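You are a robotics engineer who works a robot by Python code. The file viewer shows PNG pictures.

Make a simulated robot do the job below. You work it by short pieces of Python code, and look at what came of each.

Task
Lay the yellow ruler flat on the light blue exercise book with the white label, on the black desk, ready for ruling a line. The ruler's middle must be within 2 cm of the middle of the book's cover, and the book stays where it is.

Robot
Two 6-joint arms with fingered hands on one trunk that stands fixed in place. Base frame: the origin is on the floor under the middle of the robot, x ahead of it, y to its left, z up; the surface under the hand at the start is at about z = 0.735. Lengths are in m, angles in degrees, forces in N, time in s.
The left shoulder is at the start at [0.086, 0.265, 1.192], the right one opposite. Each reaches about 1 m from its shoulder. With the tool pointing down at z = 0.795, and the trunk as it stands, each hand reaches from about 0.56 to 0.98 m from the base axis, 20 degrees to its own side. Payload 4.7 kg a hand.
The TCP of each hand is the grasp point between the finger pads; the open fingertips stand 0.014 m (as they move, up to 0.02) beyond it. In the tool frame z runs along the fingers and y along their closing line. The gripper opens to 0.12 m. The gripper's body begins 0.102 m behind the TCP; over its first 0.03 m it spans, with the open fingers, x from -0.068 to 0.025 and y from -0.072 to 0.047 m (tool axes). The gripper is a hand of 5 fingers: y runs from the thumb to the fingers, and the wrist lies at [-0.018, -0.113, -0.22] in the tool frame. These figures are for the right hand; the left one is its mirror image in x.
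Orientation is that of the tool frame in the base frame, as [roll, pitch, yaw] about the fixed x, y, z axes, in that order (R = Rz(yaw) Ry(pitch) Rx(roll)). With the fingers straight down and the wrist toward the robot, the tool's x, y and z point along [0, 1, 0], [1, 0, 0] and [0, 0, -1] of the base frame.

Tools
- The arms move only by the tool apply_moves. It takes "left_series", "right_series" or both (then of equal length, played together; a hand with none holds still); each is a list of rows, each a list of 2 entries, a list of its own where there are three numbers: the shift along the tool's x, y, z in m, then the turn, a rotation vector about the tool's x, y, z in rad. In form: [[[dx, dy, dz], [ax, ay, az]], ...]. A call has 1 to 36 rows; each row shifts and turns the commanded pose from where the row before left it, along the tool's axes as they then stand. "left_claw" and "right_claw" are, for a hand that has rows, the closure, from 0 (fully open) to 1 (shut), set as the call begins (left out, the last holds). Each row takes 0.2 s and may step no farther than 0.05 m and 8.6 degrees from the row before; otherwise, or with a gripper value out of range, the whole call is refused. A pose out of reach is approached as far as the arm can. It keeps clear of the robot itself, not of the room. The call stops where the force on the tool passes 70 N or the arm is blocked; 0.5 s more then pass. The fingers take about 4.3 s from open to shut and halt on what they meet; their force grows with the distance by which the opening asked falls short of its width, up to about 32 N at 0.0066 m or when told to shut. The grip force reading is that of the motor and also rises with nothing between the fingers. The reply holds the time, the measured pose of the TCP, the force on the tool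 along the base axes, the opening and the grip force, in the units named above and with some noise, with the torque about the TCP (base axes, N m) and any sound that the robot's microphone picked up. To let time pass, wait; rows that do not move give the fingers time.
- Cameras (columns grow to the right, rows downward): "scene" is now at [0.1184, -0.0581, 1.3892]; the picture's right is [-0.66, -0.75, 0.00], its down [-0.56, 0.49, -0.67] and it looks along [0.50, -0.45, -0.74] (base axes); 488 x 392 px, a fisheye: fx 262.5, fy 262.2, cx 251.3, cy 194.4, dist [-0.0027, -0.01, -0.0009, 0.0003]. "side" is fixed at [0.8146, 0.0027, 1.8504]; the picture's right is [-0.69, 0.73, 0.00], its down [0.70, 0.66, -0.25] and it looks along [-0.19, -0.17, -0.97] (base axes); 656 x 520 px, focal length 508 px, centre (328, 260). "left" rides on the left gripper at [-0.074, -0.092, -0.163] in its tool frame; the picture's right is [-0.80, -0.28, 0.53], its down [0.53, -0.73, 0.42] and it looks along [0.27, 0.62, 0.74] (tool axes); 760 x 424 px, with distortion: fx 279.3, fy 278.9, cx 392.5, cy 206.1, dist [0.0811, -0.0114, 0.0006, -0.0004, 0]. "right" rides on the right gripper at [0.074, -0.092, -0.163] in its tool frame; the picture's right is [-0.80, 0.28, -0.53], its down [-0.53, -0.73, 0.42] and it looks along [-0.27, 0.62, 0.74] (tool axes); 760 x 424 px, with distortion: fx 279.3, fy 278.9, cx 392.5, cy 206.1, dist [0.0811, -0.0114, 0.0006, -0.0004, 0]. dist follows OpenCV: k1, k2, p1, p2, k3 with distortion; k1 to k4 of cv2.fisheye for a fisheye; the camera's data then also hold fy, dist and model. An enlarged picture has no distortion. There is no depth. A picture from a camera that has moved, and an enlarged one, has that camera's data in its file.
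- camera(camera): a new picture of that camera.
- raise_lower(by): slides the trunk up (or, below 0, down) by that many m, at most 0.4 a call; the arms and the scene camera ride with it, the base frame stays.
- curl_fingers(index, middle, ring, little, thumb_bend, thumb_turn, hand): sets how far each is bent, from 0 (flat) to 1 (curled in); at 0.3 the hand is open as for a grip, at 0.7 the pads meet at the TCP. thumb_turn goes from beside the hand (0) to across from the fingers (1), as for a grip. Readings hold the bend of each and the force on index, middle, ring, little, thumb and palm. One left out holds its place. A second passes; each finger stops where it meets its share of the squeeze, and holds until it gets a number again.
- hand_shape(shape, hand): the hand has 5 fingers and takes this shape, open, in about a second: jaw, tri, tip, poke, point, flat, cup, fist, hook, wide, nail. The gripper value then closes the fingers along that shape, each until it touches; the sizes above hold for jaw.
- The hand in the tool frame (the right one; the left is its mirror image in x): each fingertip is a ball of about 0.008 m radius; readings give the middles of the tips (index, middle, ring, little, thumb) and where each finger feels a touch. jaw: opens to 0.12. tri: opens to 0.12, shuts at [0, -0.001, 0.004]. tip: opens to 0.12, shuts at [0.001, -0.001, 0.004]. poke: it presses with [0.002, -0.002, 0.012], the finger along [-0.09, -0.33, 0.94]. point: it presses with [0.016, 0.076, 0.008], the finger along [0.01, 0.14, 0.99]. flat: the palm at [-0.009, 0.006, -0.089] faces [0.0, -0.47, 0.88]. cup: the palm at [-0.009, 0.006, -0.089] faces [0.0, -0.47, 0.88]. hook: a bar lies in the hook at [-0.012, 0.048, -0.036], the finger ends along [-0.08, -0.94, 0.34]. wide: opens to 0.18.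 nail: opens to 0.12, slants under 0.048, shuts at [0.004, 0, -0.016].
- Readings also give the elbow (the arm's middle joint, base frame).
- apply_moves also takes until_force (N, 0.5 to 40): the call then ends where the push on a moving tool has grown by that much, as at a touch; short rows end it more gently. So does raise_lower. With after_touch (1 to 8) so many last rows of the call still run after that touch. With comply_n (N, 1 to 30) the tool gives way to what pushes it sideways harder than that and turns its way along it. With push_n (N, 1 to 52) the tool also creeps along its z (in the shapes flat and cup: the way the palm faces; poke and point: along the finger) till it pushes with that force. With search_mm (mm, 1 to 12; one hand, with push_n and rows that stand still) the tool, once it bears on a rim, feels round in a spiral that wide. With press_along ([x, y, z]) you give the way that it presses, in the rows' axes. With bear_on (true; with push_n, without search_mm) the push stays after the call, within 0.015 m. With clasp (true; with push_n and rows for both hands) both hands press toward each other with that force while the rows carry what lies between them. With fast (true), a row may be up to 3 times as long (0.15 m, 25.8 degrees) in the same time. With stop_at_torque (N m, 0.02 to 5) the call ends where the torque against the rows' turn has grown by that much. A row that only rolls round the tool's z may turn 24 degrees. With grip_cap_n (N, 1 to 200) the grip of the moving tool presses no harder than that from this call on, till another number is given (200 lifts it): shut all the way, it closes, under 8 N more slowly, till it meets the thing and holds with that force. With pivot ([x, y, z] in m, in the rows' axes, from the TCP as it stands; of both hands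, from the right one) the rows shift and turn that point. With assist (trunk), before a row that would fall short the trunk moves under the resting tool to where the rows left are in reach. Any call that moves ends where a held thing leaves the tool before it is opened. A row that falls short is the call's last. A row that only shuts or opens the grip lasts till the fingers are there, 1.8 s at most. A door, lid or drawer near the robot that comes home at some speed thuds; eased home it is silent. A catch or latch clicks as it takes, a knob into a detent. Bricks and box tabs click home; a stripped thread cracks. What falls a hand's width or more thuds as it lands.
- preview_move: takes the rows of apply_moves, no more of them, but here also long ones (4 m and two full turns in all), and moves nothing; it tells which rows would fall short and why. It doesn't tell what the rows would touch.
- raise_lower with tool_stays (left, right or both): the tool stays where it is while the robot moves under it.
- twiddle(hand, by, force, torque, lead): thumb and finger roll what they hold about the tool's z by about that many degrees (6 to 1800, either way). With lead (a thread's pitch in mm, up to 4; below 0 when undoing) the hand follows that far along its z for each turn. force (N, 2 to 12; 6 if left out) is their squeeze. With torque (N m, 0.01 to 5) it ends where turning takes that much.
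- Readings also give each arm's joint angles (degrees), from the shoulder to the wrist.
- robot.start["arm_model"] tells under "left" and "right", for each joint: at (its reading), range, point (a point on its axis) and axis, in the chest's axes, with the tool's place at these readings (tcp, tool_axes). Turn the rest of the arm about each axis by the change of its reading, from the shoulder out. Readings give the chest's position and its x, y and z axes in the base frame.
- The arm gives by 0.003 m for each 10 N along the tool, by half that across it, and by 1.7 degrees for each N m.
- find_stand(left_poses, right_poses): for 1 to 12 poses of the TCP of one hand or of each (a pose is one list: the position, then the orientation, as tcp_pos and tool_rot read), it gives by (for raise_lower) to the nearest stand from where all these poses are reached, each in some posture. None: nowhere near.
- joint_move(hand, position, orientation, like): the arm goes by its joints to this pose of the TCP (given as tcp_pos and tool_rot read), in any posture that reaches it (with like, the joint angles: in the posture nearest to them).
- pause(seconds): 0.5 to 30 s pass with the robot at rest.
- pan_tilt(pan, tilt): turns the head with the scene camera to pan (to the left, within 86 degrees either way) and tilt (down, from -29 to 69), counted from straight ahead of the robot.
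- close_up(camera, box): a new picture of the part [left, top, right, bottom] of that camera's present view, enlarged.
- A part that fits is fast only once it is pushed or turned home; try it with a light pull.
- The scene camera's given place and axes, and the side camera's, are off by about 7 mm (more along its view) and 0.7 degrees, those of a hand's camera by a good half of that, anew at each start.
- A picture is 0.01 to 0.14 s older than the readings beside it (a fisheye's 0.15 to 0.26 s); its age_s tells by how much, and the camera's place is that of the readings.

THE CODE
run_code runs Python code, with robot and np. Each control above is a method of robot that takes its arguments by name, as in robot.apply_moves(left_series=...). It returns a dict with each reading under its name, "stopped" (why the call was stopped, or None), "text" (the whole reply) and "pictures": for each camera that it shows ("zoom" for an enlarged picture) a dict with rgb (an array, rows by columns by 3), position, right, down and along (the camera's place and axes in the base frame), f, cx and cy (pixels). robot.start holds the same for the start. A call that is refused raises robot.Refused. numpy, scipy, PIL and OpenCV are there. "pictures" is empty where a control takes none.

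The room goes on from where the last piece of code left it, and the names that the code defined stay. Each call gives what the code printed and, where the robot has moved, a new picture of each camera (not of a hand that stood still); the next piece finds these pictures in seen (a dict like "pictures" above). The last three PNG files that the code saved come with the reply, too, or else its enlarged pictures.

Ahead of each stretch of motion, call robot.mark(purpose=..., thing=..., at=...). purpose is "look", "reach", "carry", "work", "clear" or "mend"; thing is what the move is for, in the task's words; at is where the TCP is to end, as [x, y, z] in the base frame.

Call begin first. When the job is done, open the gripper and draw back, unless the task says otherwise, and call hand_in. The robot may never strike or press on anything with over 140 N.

Request:
begin()

```text
The code runs in /workdir/runs/start0.
clock: 0.0
left_tcp_pos: [0.7291, 0.2662, 0.9498]
left_tool_rot: [-179.9, 0.0, 90.0]
left_ft_force: [-0.2, -0.3, -0.1]
left_torque: [0.0, 0.03, 0.0]
left_grip_width: 0.1195
left_finger_force: 0.1
left_shape: jaw
left_bend: [0.3, 0.3, 0.3, 0.3, 0.3, 0.97]
left_finger forces: [0.0, 0.1, 0.1, 0.0, 0.0, 0.0]
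left_fingertips: [[-0.0065, 0.0681, 0.0041], [0.0133, 0.0683, 0.0054], [0.0329, 0.0689, -0.0005], [0.0511, 0.0679, -0.0219], [0.0002, -0.0686, 0.0029]]
left_joint angles: [44.3, 19.0, 0.0, 102.8, 16.3, -108.1, 15.6]
left_elbow: [0.4061, 0.362, 0.9272]
right_tcp_pos: [0.4922, -0.5191, 0.9818]
right_tool_rot: [-179.8, -0.1, 90.1]
right_ft_force: [0.4, -0.3, 0.2]
right_torque: [0.0, 0.03, -0.02]
right_grip_width: 0.1195
right_finger_force: 0.1
right_shape: jaw
right_bend: [0.3, 0.3, 0.3, 0.3, 0.3, 0.97]
right_finger forces: [0.1, 0.0, 0.0, 0.1, 0.0, 0.1]
right_fingertips: [[0.0075, 0.0681, 0.0036], [-0.0135, 0.0676, 0.0051], [-0.0325, 0.069, 0.0], [-0.0511, 0.0669, -0.0221], [-0.0003, -0.0695, 0.0029]]
right_joint angles: [-10.2, 105.8, 0.0, 126.1, 68.9, -44.1, 48.8]
right_elbow: [0.0984, -0.6808, 1.2975]
trunk travel left (down, up): [-0.663, 0.277]
chest position: [0.0053, -0.0005, 1.1861]
chest axes: [[1.0, 0.0002, -0.0036], [-0.0002, 1.0, 0.0014], [0.0036, -0.0014, 1.0]]
head pan, tilt: [-41.5, 47.6]
at 0 s; pictures: scene, right, left, side
```

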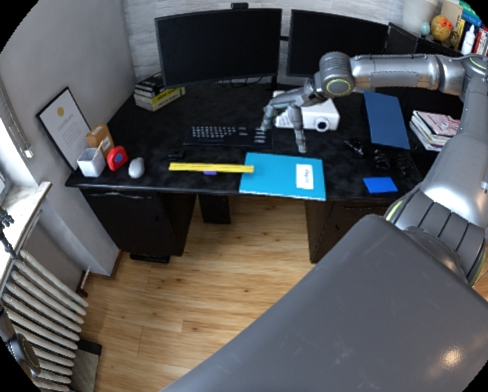

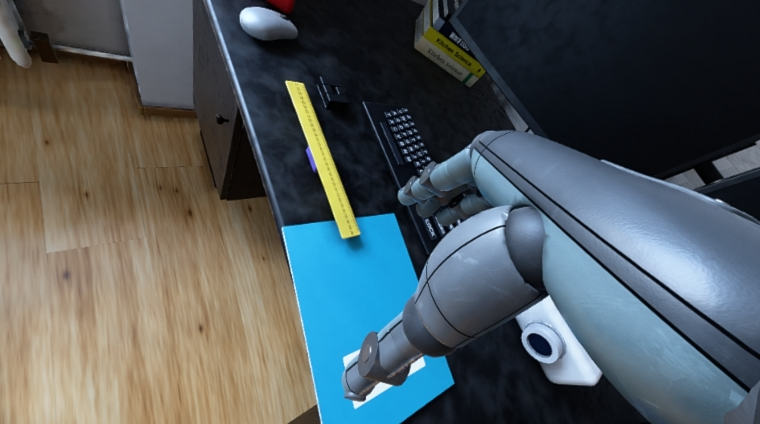

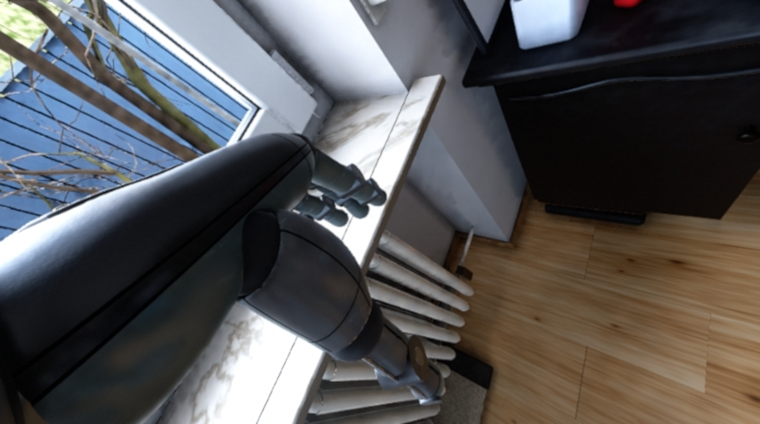

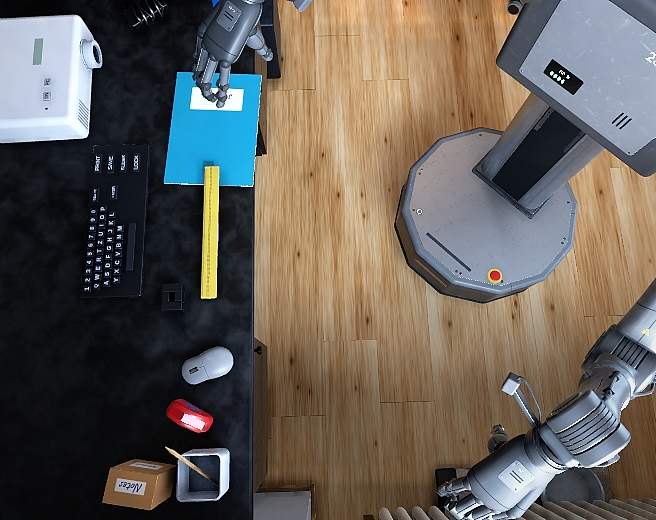

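```python
import numpy as np, cv2
from PIL import Image
S=robot.start
print(S.keys())
for k,p in S['pictures'].items():
    print(k,{a:b for a,b in p.items() if a!='rgb'})
z1=robot.close_up(camera='side',box=[130,50,330,320])
z2=robot.close_up(camera='scene',box=[150,130,340,220])
z3=robot.close_up(camera='right',box=[250,60,420,260])
for i,z in enumerate((z1,z2,z3)):
    p=z['pictures']['zoom']; print({a:b for a,b in p.items() if a!='rgb'},p['rgb'].shape)
    Image.fromarray(p['rgb']).save(f'z{i}.png')
print(S['arm_model'])
```

```text
dict_keys(['stopped', 'text', 'clock', 'left_tcp_pos', 'left_tool_rot', 'left_ft_force', 'left_torque', 'left_grip_width', 'left_finger_force', 'left_shape', 'left_bend', 'left_finger forces', 'left_fingertips', 'left_joint angles', 'left_elbow', 'right_tcp_pos', 'right_tool_rot', 'right_ft_force', 'right_torque', 'right_grip_width', 'right_finger_force', 'right_shape', 'right_bend', 'right_finger forces', 'right_fingertips', 'right_joint angles', 'right_elbow', 'trunk travel left (down, up)', 'chest position', 'chest axes', 'head pan, tilt', 'pictures', 'arm_model'])
scene {'position': array([ 0.1184, -0.0581,  1.3892]), 'right': array([-0.6628, -0.7488,  0.0014]), 'down': array([-0.5555,  0.4906, -0.6713]), 'along': array([ 0.502 , -0.4458, -0.7411]), 'f': 262.5, 'cx': 251.3, 'cy': 194.4, 'fy': 262.2, 'dist': array([-0.0027, -0.01  , -0.0009,  0.0003]), 'model': 'fisheye', 'age_s': 0.164}
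right {'position': array([ 0.4006, -0.4448,  1.1443]), 'right': array([ 0.2813, -0.8045,  0.5231]), 'down': array([-0.733 , -0.532 , -0.4239]), 'along': array([ 0.6193, -0.2641, -0.7394]), 'f': 279.3, 'cx': 392.5, 'cy': 206.1, 'fy': 278.9, 'dist': array([ 0.0811, -0.0114,  0.0006, -0.0004,  0.    ]), 'model': 'radial', 'age_s': 0.047}
left {'position': array([0.6359, 0.191 , 1.1099]), 'right': array([-0.2808, -0.8033, -0.5253]), 'down': array([-0.7339,  0.5323, -0.4219]), 'along': array([ 0.6186,  0.267 , -0.7389]), 'f': 279.3, 'cx': 392.5, 'cy': 206.1, 'fy': 278.9, 'dist': array([ 0.0811, -0.0114,  0.0006, -0.0004,  0.    ]), 'model': 'radial', 'age_s': 0.045}
side {'position': array([0.8146, 0.0027, 1.8504]), 'right': array([-0.6852,  0.7284,  0.    ]), 'down': array([ 0.7044,  0.6626, -0.2545]), 'along': array([-0.1854, -0.1744, -0.9671]), 'f': 508.1, 'cx': 328.0, 'cy': 260.0, 'age_s': 0.103}
{'position': array([0.8146, 0.0027, 1.8504]), 'right': array([-0.6852,  0.7284,  0.    ]), 'down': array([ 0.7044,  0.6626, -0.2545]), 'along': array([-0.1854, -0.1744, -0.9671]), 'f': 978.6, 'cx': 516.7, 'cy': 404.4, 'age_s': 0.103} (520, 656, 3)
{'position': array([ 0.1184, -0.0581,  1.3892]), 'right': array([-0.6628, -0.7488,  0.0014]), 'down': array([-0.5555,  0.4906, -0.6713]), 'along': array([ 0.502 , -0.4458, -0.7411]), 'f': 629.6, 'cx': 261.6, 'cy': 294.6, 'age_s': 0.164} (488, 488, 3)
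{'position': array([ 0.4006, -0.4448,  1.1443]), 'right': array([ 0.2813, -0.8045,  0.5231]), 'down': array([-0.733 , -0.532 , -0.4239]), 'along': array([ 0.6193, -0.2641, -0.7394]), 'f': 597.4, 'cx': 499.6, 'cy': 306.5, 'age_s': 0.047} (422, 760, 3)
{'left': {'at': [44.34, 19.0, 0.0, 102.79, 16.27, -108.05, 15.59], 'range': [[-66.0, 170.0], [-23.0, 147.0], [0.0, 0.0], [2.0, 144.0], [-164.0, 164.0], [-115.0, 115.0], [-172.0, 172.0]], 'point': [[0.0657, 0.1929, 0.0003], [0.0813, 0.2666, 0.0063], [0.1711, 0.2974, -0.0797], [0.4036, 0.3627, -0.2586], [0.4872, 0.3423, -0.1913], [0.6069, 0.2861, -0.0133], [0.6403, 0.286, -0.057]], 'axis': [[0.0011, -0.9558, -0.2942], [0.7128, -0.2056, 0.6705], [0.0, 0.0, 0.0], [0.0233, -0.9486, -0.3156], [-0.5399, 0.2538, -0.8026], [-0.2134, -0.9636, -0.1611], [-0.6069, 0.0015, 0.7948]], 'slides': [False, False, False, False, False, False, False], 'tcp': [0.7217, 0.2678, -0.2329], 'tool_axes': [[-0.0003, 1.0, -0.0021], [1.0, 0.0003, 0.0063], [0.0063, -0.0021, -1.0]]}, 'right': {'at': [-10.16, 105.82, 0.0, 126.09, 68.9, -44.09, 48.84], 'range': [[-66.0, 170.0], [-23.0, 147.0], [0.0, 0.0], [2.0, 144.0], [-164.0, 164.0], [-115.0, 115.0], [-172.0, 172.0]], 'point': [[0.0657, -0.1896, 0.0008], [0.0617, -0.2651, 0.0013], [0.0611, -0.3882, 0.0364], [0.0914, -0.6773, 0.1131], [0.1934, -0.6488, 0.0863], [0.3706, -0.5326, 0.021], [0.4039, -0.5327, -0.0228]], 'axis': [[-0.0011, -0.9549, 0.2969], [-0.9849, 0.0524, 0.1649], [0.0, 0.0, 0.0], [0.173, 0.2693, 0.9474], [0.799, 0.5241, -0.2949], [0.5996, -0.6569, 0.4572], [0.6058, -0.0008, -0.7956]], 'slides': [False, False, False, False, False, False, False], 'tcp': [0.4851, -0.515, -0.1988], 'tool_axes': [[-0.0008, 1.0, -0.0017], [1.0, 0.0008, 0.005], [0.005, -0.0016, -1.0]]}}
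at 0 s; pictures: z0.png, z1.png, z2.png
```

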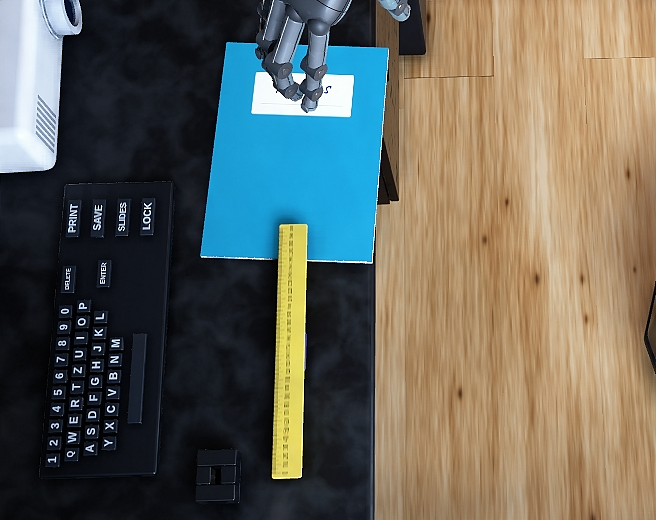

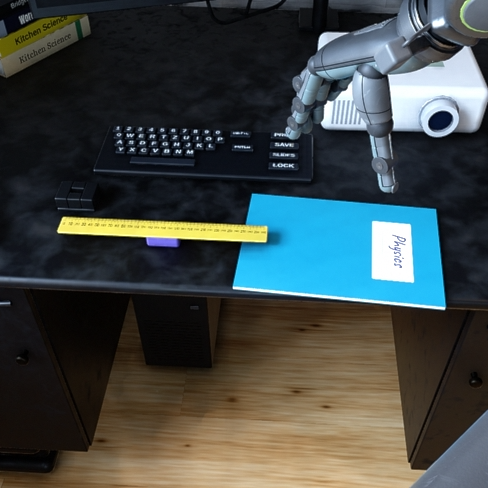

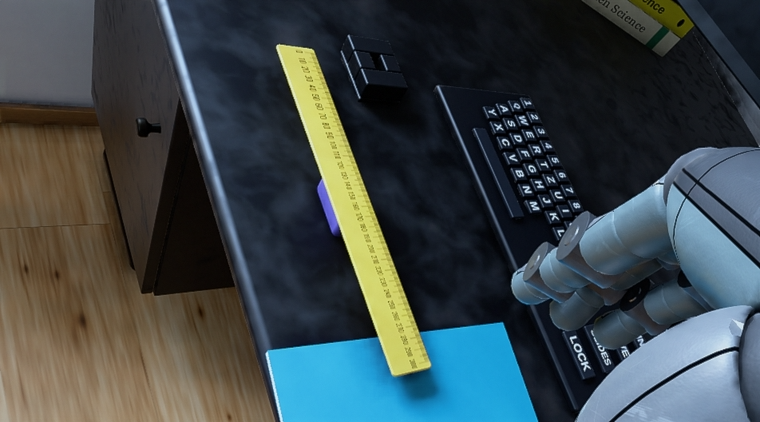

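```python
Z={}
Z['side']=z1['pictures']['zoom'];Z['scene']=z2['pictures']['zoom'];Z['right']=z3['pictures']['zoom']
def cu(name,cam,box,scale=2):
    p=robot.close_up(camera=cam,box=box)['pictures']['zoom'];Z[name]=p
    im=Image.fromarray(p['rgb']); im=im.resize((im.width*scale,im.height*scale),Image.BICUBIC); im.save(name+'.png')
    print(name,p['rgb'].shape,p['f'],p['cx'],p['cy'])
    return p
cu('sc2','scene',[165,140,260,200]);
cu('r2','right',[290,120,380,250]);
cu('s2','side',[170,155,260,305]);
```

```text
sc2 (488, 488, 3) 1283.2 444.7 370.1
r2 (422, 760, 3) 909.5 565.1 278.8
s2 (520, 656, 3) 1761.5 719.7 364.0
at 0 s; pictures: sc2.png, r2.png, s2.png
```

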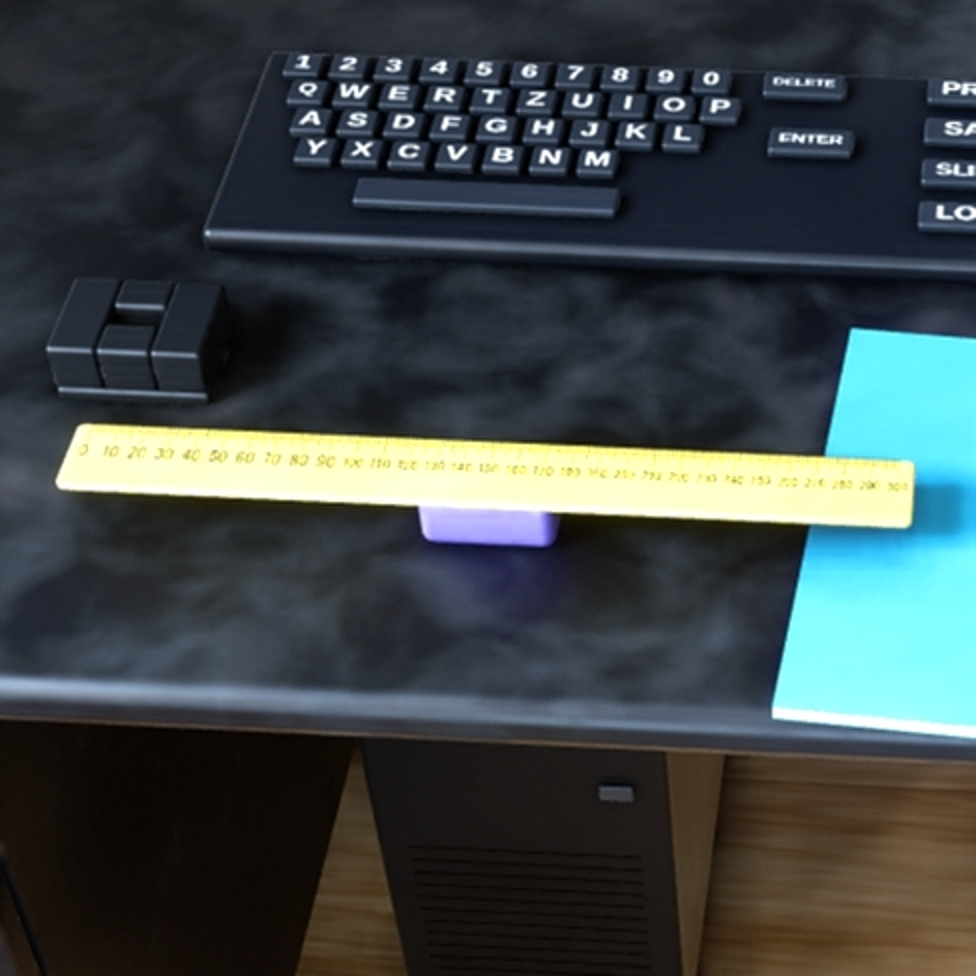

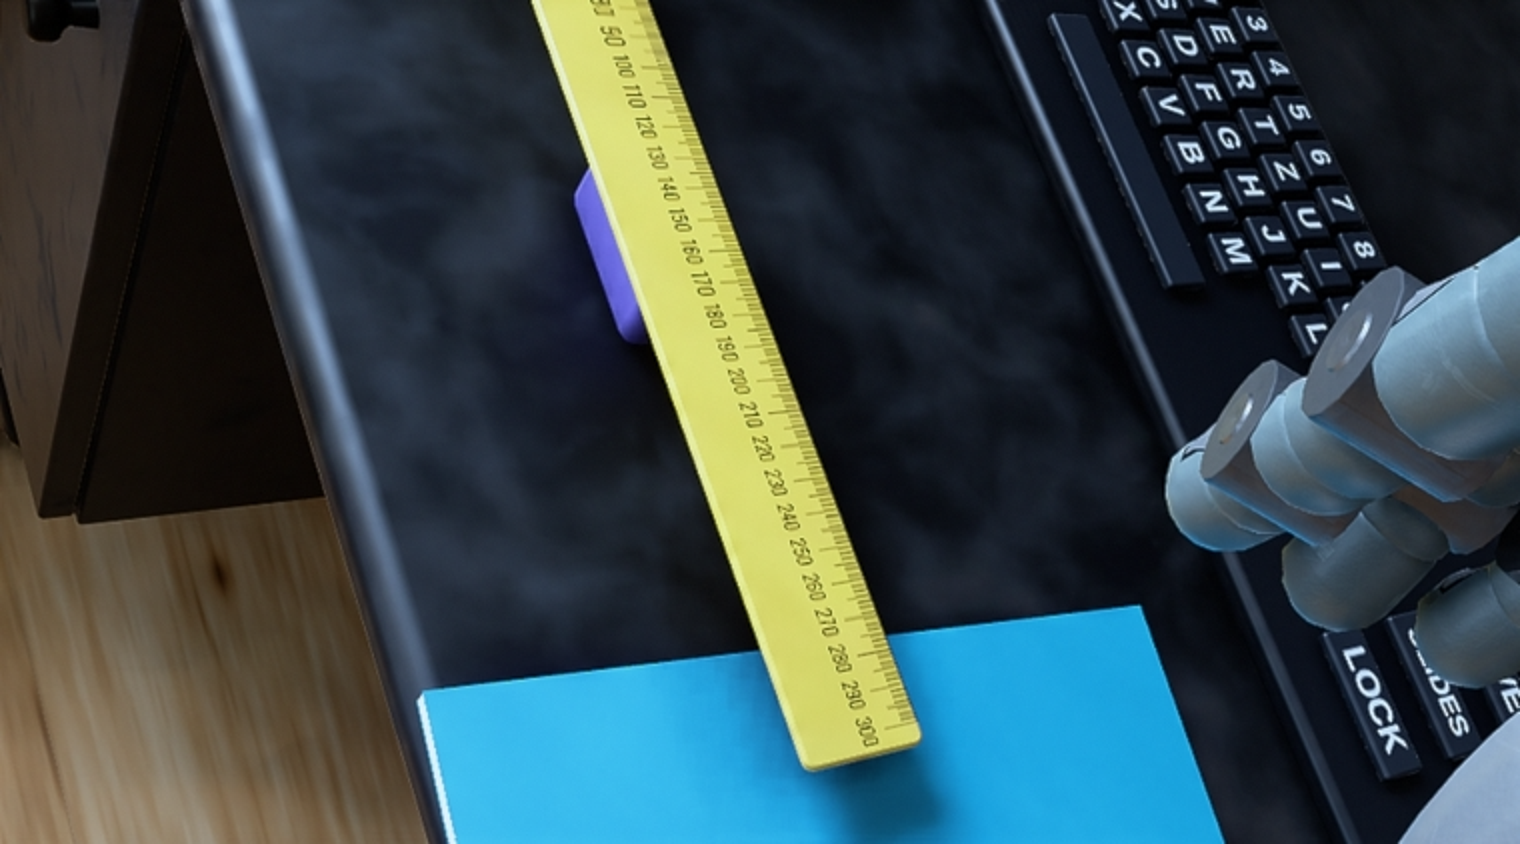

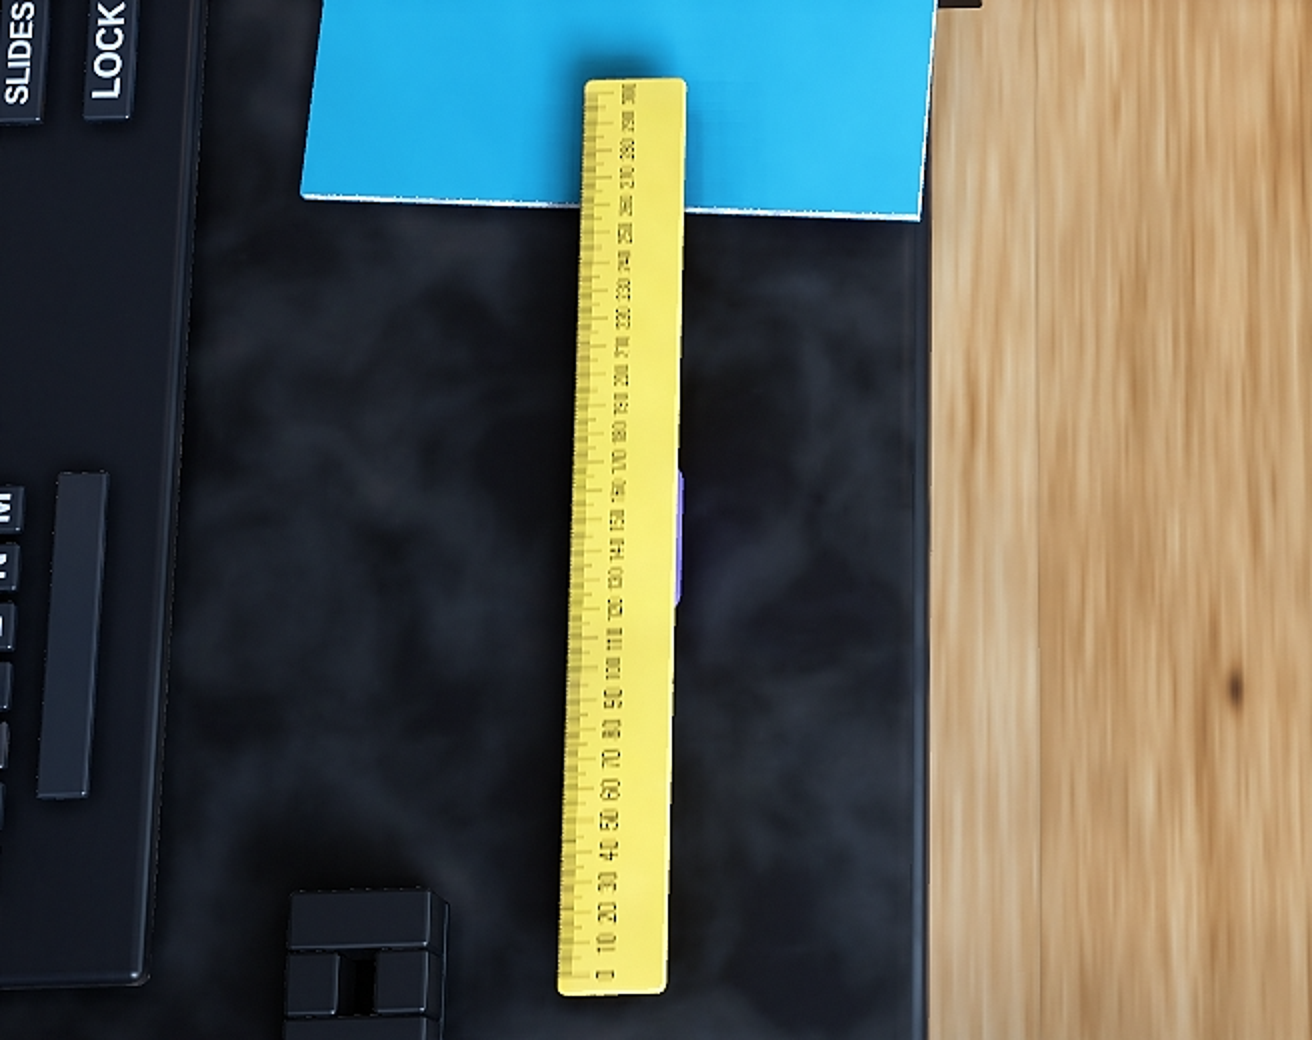

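```python
def ray(p,u,v):
    d=p['along']+p['right']*(u-p['cx'])/p['f']+p['down']*(v-p['cy'])/p.get('fy',p['f'])
    return np.array(p['position']),d/np.linalg.norm(d)
def onz(p,u,v,z):
    o,d=ray(p,u,v); return o+d*(z-o[2])/d[2]
def tri(obs):
    A=np.zeros((3,3));b=np.zeros(3);rs=[]
    for p,u,v in obs:
        o,d=ray(p,u,v);M=np.eye(3)-np.outer(d,d);A+=M;b+=M@o;rs.append((o,M))
    x=np.linalg.solve(A,b);return x,[round(np.linalg.norm(M@(x-o)),4) for o,M in rs]
np.set_printoptions(precision=4,suppress=True)
h=lambda n,u,v:(Z[n],(u+.5)/2-.5,(v+.5)/2-.5)
g=lambda n,u,v:(Z[n],u,v)
pts={
'r300far':[h('sc2',914,461),h('r2',921,737),h('s2',585,79)],
'r300near':[h('sc2',912,524),h('r2',806,767),h('s2',687,78)],
'r0far':[h('sc2',78,423),g('right',313.5,49),h('s2',557,994)],
'r0near':[h('sc2',56,486),g('right',277,44),h('s2',666,992)],
'bkLfar':[h('sc2',851,328),h('r2',1140,605),h('s2',301,194)],
'bkLnear':[h('sc2',773,707),h('r2',424,691),h('s2',919,215)],
'bkRfar':[g('scene',437,209),g('side',226.5,42.5)],
'bkRnear':[g('scene',445,306),g('side',388,48)],
}
for k,o in pts.items():
    print(k,*tri(o))
    for z in (0.74,0.755):
        print('    ',z,[onz(*q,z)[:2] for q in o])
```

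```text
r300far [ 0.6404 -0.5471  0.7595] [np.float64(0.011), np.float64(0.0038), np.float64(0.0102)]
     0.74 [array([ 0.6591, -0.5502]), array([ 0.648 , -0.5523]), array([ 0.6348, -0.5685])]
     0.755 [array([ 0.6466, -0.5388]), array([ 0.6388, -0.5483]), array([ 0.6372, -0.5607])]
r300near [ 0.6164 -0.5238  0.7588] [np.float64(0.0104), np.float64(0.0034), np.float64(0.0094)]
     0.74 [array([ 0.6337, -0.5264]), array([ 0.623 , -0.5281]), array([ 0.6106, -0.5433])]
     0.755 [array([ 0.6218, -0.5156]), array([ 0.6148, -0.525 ]), array([ 0.6134, -0.5359])]
r0far [ 0.8599 -0.3267  0.7596] [np.float64(0.0118), np.float64(0.0044), np.float64(0.0098)]
     0.74 [array([ 0.8879, -0.324 ]), array([ 0.8768, -0.3235]), array([ 0.859 , -0.3429])]
     0.755 [array([ 0.8701, -0.3178]), array([ 0.8591, -0.328 ]), array([ 0.8584, -0.3383])]
r0near [ 0.8361 -0.3032  0.759 ] [np.float64(0.0111), np.float64(0.0036), np.float64(0.0092)]
     0.74 [array([ 0.8614, -0.2997]), array([ 0.8527, -0.2992]), array([ 0.8346, -0.318 ])]
     0.755 [array([ 0.8443, -0.2941]), array([ 0.836 , -0.3046]), array([ 0.8344, -0.3137])]
bkLfar [ 0.7325 -0.5972  0.7389] [np.float64(0.0117), np.float64(0.0046), np.float64(0.01)]
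     0.74 [array([ 0.735 , -0.5844]), array([ 0.726 , -0.5973]), array([ 0.73  , -0.6077])]
     0.755 [array([ 0.7208, -0.5723]), array([ 0.714 , -0.5916]), array([ 0.7311, -0.5995])]
bkLnear [ 0.5938 -0.4395  0.7402] [np.float64(0.0108), np.float64(0.0036), np.float64(0.0092)]
     0.74 [array([ 0.5966, -0.4288]), array([ 0.5901, -0.4408]), array([ 0.5916, -0.4494])]
     0.755 [array([ 0.5856, -0.4202]), array([ 0.5831, -0.441 ]), array([ 0.5946, -0.4433])]
bkRfar [ 0.5112 -0.7927  0.7409] [np.float64(0.0105), np.float64(0.0105)]
     0.74 [array([ 0.5111, -0.7789]), array([ 0.5059, -0.8056])]
     0.755 [array([ 0.5021, -0.7623]), array([ 0.5101, -0.7946])]
bkRnear [ 0.3743 -0.6335  0.7431] [np.float64(0.0104), np.float64(0.0104)]
     0.74 [array([ 0.3761, -0.623 ]), array([ 0.3678, -0.6469])]
     0.755 [array([ 0.3702, -0.6099]), array([ 0.3739, -0.6381])]
at 0 s; pictures: none, as the robot has not moved
```

```python
from scipy.spatial.transform import Rotation as Rot, Slerp
def RPY(r): return Rot.from_euler('xyz',r,degrees=True)
def down(yaw): return RPY([180,0,yaw])
def rows_from(p0,R0,poses):
    rows=[];p=np.array(p0,float);R=R0
    for q,Q in poses:
        rows.append([R.inv().apply(np.array(q)-p).tolist(),(R.inv()*Q).as_rotvec().tolist()]);p=np.array(q,float);R=Q
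    return rows
def ease(n):
    t=np.arange(1,n+1)/n; return 0.5-0.5*np.cos(np.pi*t)
def bez(P,t):
    P=[np.array(p,float) for p in P]
    while len(P)>1: P=[a*(1-t)+b*t for a,b in zip(P,P[1:])]
    return P[0]
def path(P,R0,R1,n):
    sl=Slerp([0,1],Rot.concatenate([R0,R1]))
    return [(bez(P,t),sl(min(t,1))) for t in ease(n)]
p0=np.array(S['right_tcp_pos']);R0=RPY(S['right_tool_rot'])
pre=np.array([0.737,-0.427,0.815]);Rg=down(45.2)
poses=path([p0,[0.70,-0.44,0.93],pre],R0,Rg,14)
rows_in=rows_from(p0,R0,poses)
print(max(np.linalg.norm(r[0]) for r in rows_in),max(np.degrees(np.linalg.norm(r[1])) for r in rows_in))
more=[([0.737,-0.427,0.76],Rg),([0.737,-0.427,0.80],Rg),([0.553,-0.616,0.80],down(41.5)),([0.553,-0.616,0.753],down(41.5)),([0.553,-0.616,0.88],down(41.5))]
print(robot.preview_move(right_series=rows_from(p0,R0,poses+more))['text'])
cu('r3','right',[325,205,385,255]);
cu('sc3','scene',[190,155,230,185]);
cu('s3','side',[155,60,275,200]);
```

```text
0.03733364387037755 4.995673131113185
every row is in reach
right fingertips at the last pose, as now bent (base frame): [[0.6, -0.661, 0.878], [0.585, -0.674, 0.877], [0.571, -0.688, 0.882], [0.556, -0.699, 0.904], [0.504, -0.563, 0.879]]
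r3 (422, 760, 3) 2356.0 694.5 9.3
sc3 (488, 488, 3) 1820.5 536.1 417.1
s3 (520, 656, 3) 1887.3 747.7 742.9
at 0 s; pictures: scene, side, r3.png, sc3.png, s3.png
```

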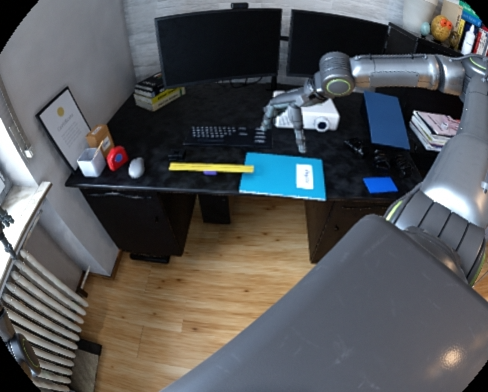

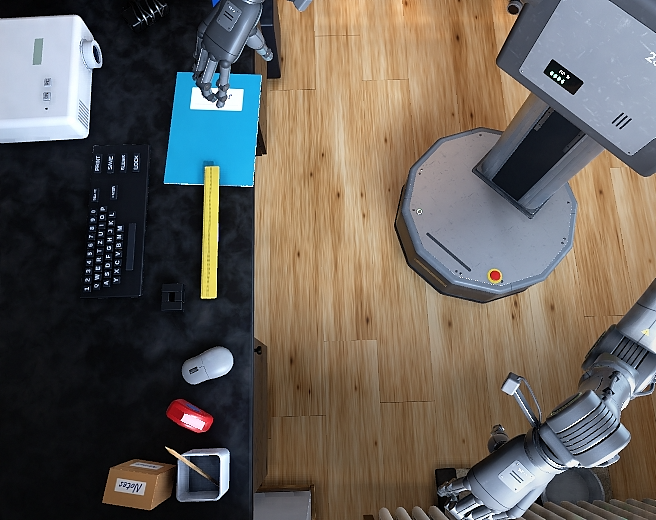

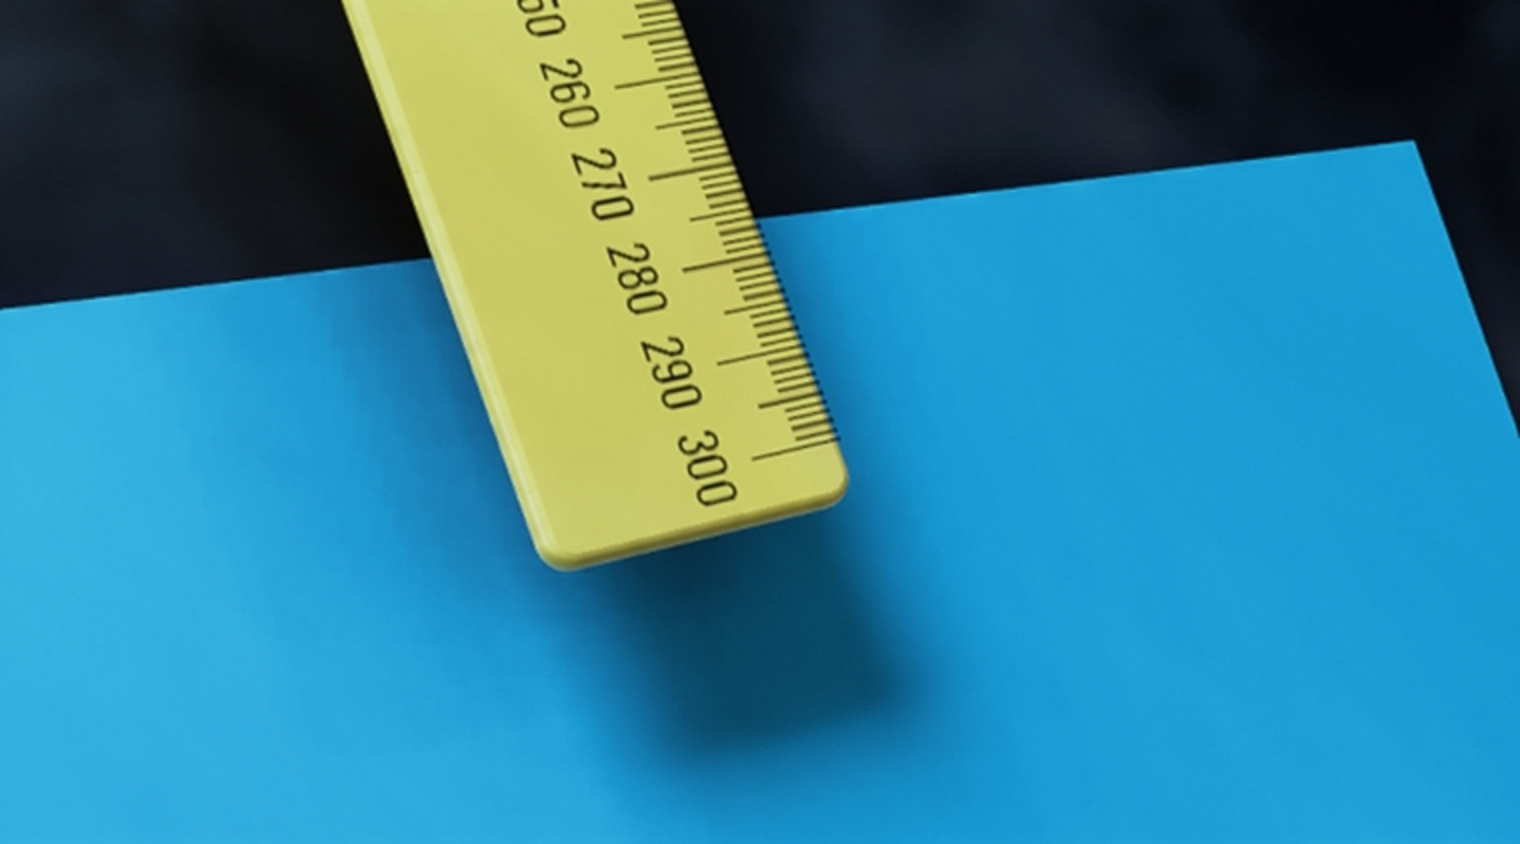

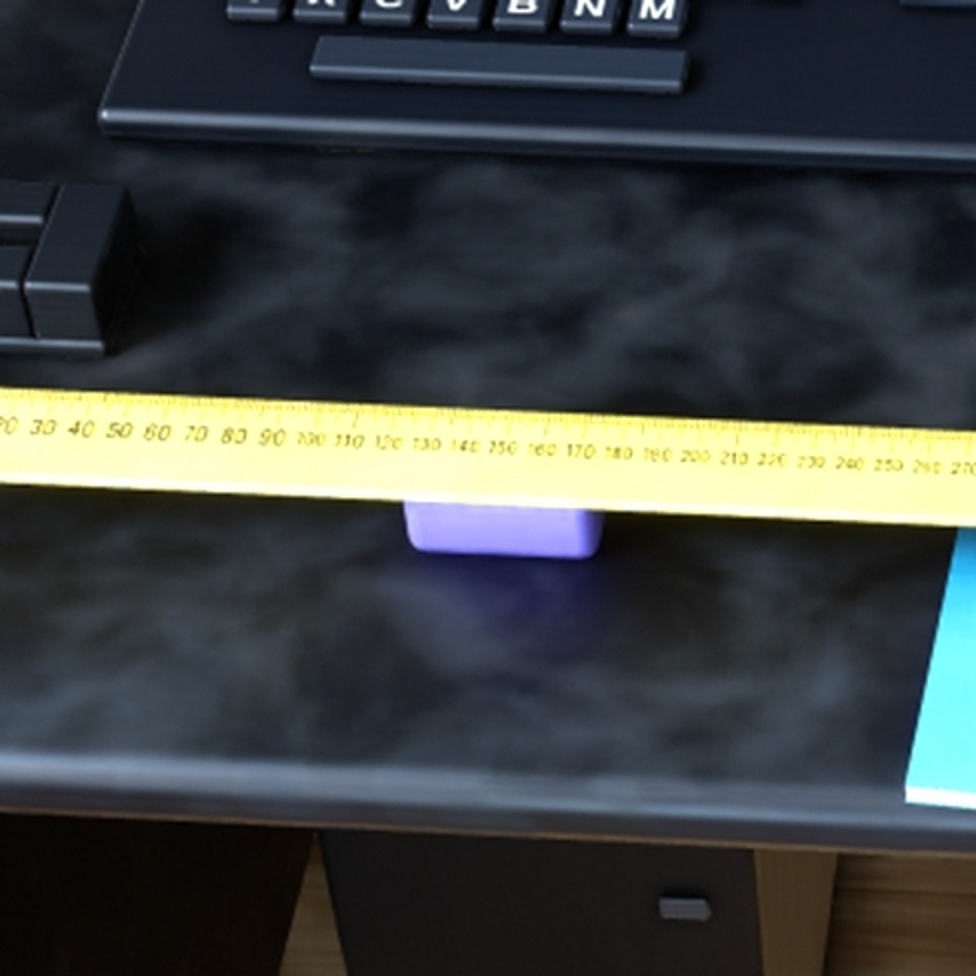

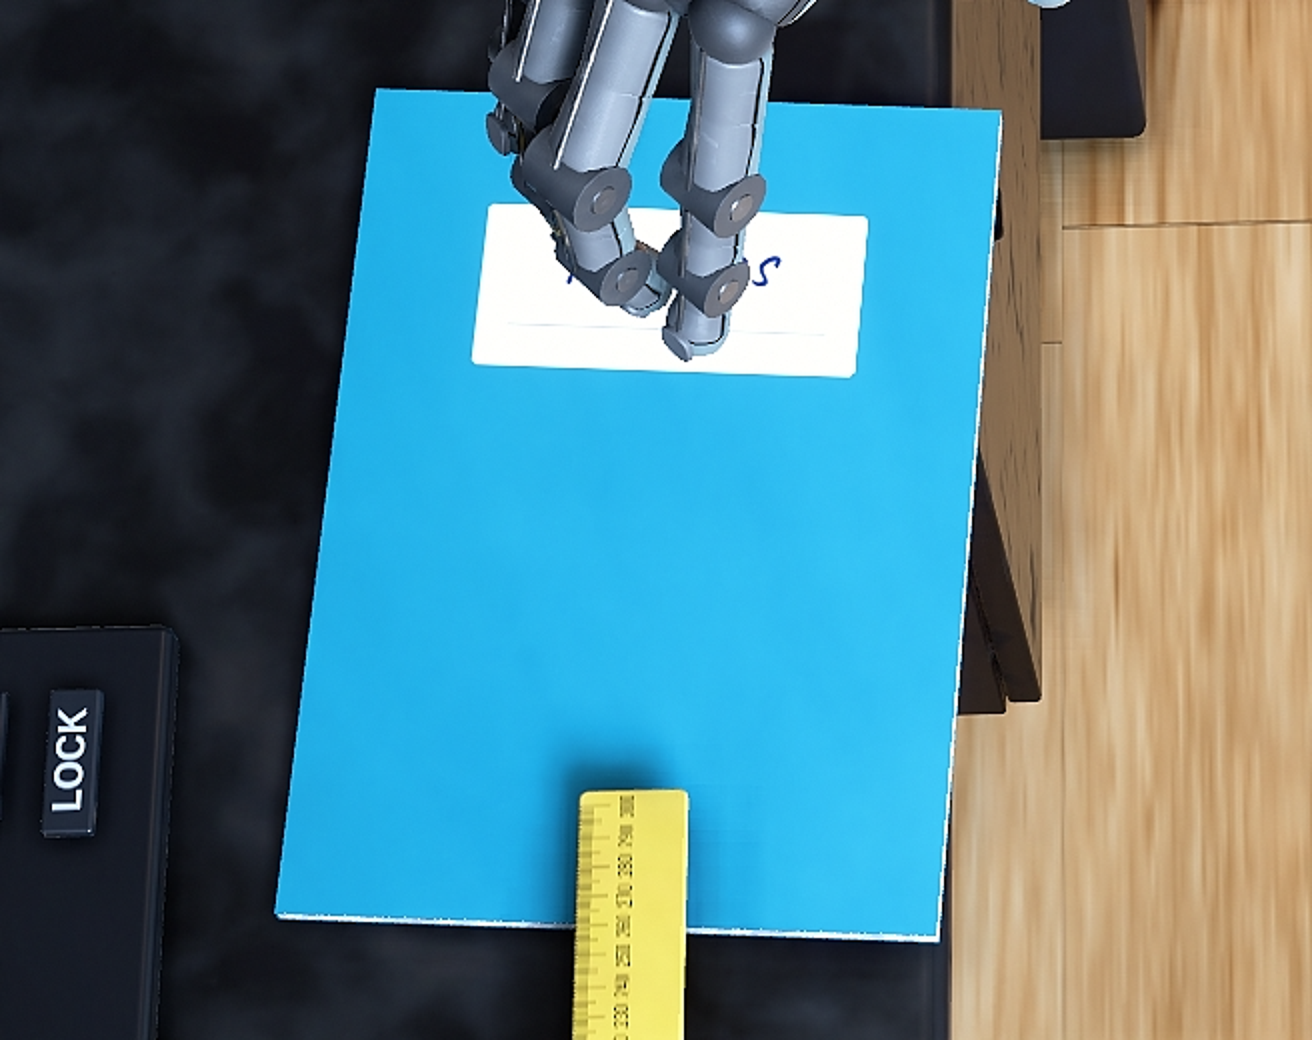

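```python
def show(r):
    print('stopped',r['stopped'])
    for k,v in r.items():
        if k.startswith('right') or k in('clock','chest position') or 'sound' in k: print(' ',k,v)
robot.mark(purpose='reach',thing='yellow ruler',at=[0.737,-0.427,0.760])
r=robot.hand_shape(shape='tri',hand='right');show(r)
r=robot.apply_moves(right_series=rows_in,right_claw=0.48);print(r['text'])
cur=(pre.copy(),Rg);r_pre=r
```

```text
stopped None
  clock 0.9
  right_tcp_pos [0.492, -0.5191, 0.9816]
  right_tool_rot [-179.7, -0.1, 90.0]
  right_ft_force [-0.3, 0.3, 0.4]
  right_torque [-0.01, 0.0, -0.02]
  right_grip_width 0.1185
  right_finger_force 0.2
  right_shape tri
  right_bend [0.31, 0.3, 0.94, 0.92, 0.31, 0.97]
  right_finger forces [0.1, 0.0, 0.0, 0.1, 0.0, 0.0]
  right_fingertips [[0.01, 0.0685, 0.0042], [-0.0112, 0.0681, 0.0043], [-0.0298, -0.0077, -0.0636], [-0.0436, -0.011, -0.0651], [-0.0003, -0.0686, 0.0019]]
  right_joint angles [-9.7, 105.3, 0.0, 126.1, 69.1, -44.7, 48.5]
  right_elbow [0.0962, -0.6805, 1.2917]
  chest position [0.0053, -0.0005, 1.1861]
clock: 5.0
left_tcp_pos: [0.7294, 0.2665, 0.9498]
left_tool_rot: [-179.9, -0.1, 90.0]
left_ft_force: [-1.3, -0.3, 1.2]
left_torque: [0.01, -0.02, 0.03]
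left_grip_width: 0.1195
left_finger_force: 0.1
left_shape: jaw
left_bend: [0.3, 0.3, 0.3, 0.3, 0.3, 0.97]
left_finger forces: [0.0, 0.1, 0.0, 0.1, 0.1, 0.0]
left_fingertips: [[-0.0065, 0.0681, 0.0041], [0.0133, 0.0683, 0.0054], [0.0329, 0.0689, -0.0005], [0.0511, 0.0679, -0.0219], [0.0002, -0.0686, 0.0029]]
left_joint angles: [44.4, 18.9, 0.0, 103.0, 16.1, -108.3, 15.6]
left_elbow: [0.4043, 0.3601, 0.9247]
right_tcp_pos: [0.7349, -0.4251, 0.8184]
right_tool_rot: [179.7, -0.2, 45.3]
right_ft_force: [0.3, -0.1, -0.3]
right_torque: [-0.02, -0.01, 0.01]
right_grip_width: 0.0624
right_finger_force: 0.1
right_shape: tri
right_bend: [0.49, 0.49, 0.95, 0.96, 0.5, 1.0]
right_finger forces: [0.0, 0.0, 0.0, 0.0, 0.0, 0.1]
right_fingertips: [[0.0099, 0.0398, 0.0047], [-0.0108, 0.0407, 0.0037], [-0.0301, -0.0091, -0.0668], [-0.0431, -0.0104, -0.0726], [0.0004, -0.0411, 0.0033]]
right_joint angles: [34.6, 22.8, 0.0, 90.7, -4.3, -98.9, 45.1]
right_elbow: [0.352, -0.4036, 0.8853]
right joints allow a turn about the tool's z of: [40.0, -150.0]
trunk travel left (down, up): [-0.663, 0.277]
chest position: [0.0052, -0.0001, 1.1857]
chest axes: [[1.0, 0.0, -0.0048], [0.0, 1.0, 0.0003], [0.0048, -0.0003, 1.0]]
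head pan, tilt: [-41.5, 47.6]
at 5 s; pictures: scene, right, side
```

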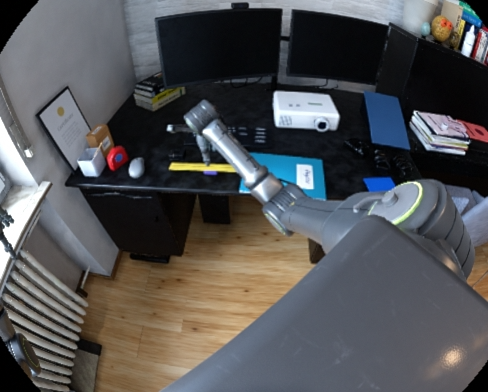

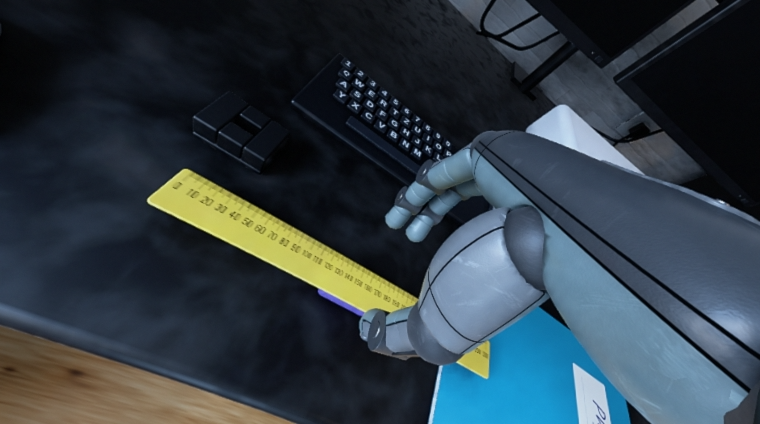

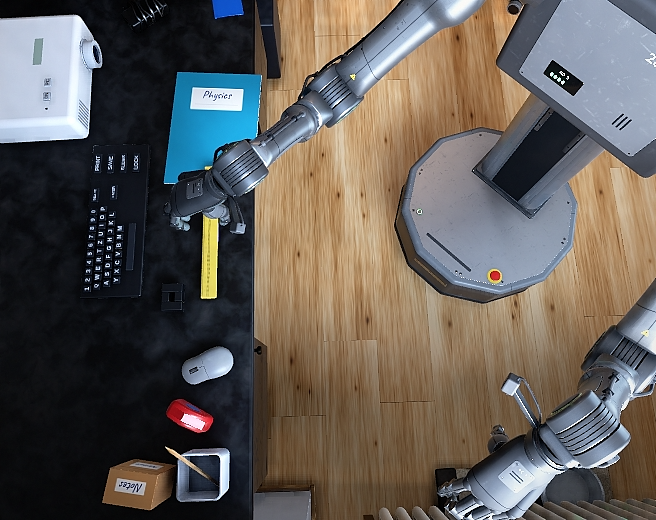

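```python
print({a:b for a,b in seen['right'].items() if a!='rgb'})
print({a:b for a,b in r['pictures']['right'].items() if a!='rgb'} if 'right' in r['pictures'] else None)
Z['pre_full']=seen['right']
cu('p1','right',[130,130,300,240]);
cu('p2','right',[300,190,470,370]);
cu('p3','right',[420,320,620,424]);
print(Z['p1']['position'],Z['p1']['along'])
```

```text
{'position': array([ 0.7195, -0.3095,  0.98  ]), 'right': array([-0.3673, -0.7683,  0.524 ]), 'down': array([-0.8935,  0.1352, -0.428 ]), 'along': array([ 0.2581, -0.6256, -0.7363]), 'f': 279.3, 'cx': 392.5, 'cy': 206.1, 'fy': 278.9, 'dist': array([ 0.0811, -0.0114,  0.0006, -0.0004,  0.    ]), 'model': 'radial', 'age_s': 0.023}
None
p1 (422, 760, 3) 1082.7 1037.4 291.2
p2 (422, 760, 3) 668.7 397.4 38.5
p3 (422, 760, 3) 1120.2 -106.0 -425.2
[ 0.7195 -0.3095  0.98  ] [ 0.2581 -0.6256 -0.7363]
at 5 s; pictures: p1.png, p2.png, p3.png
```

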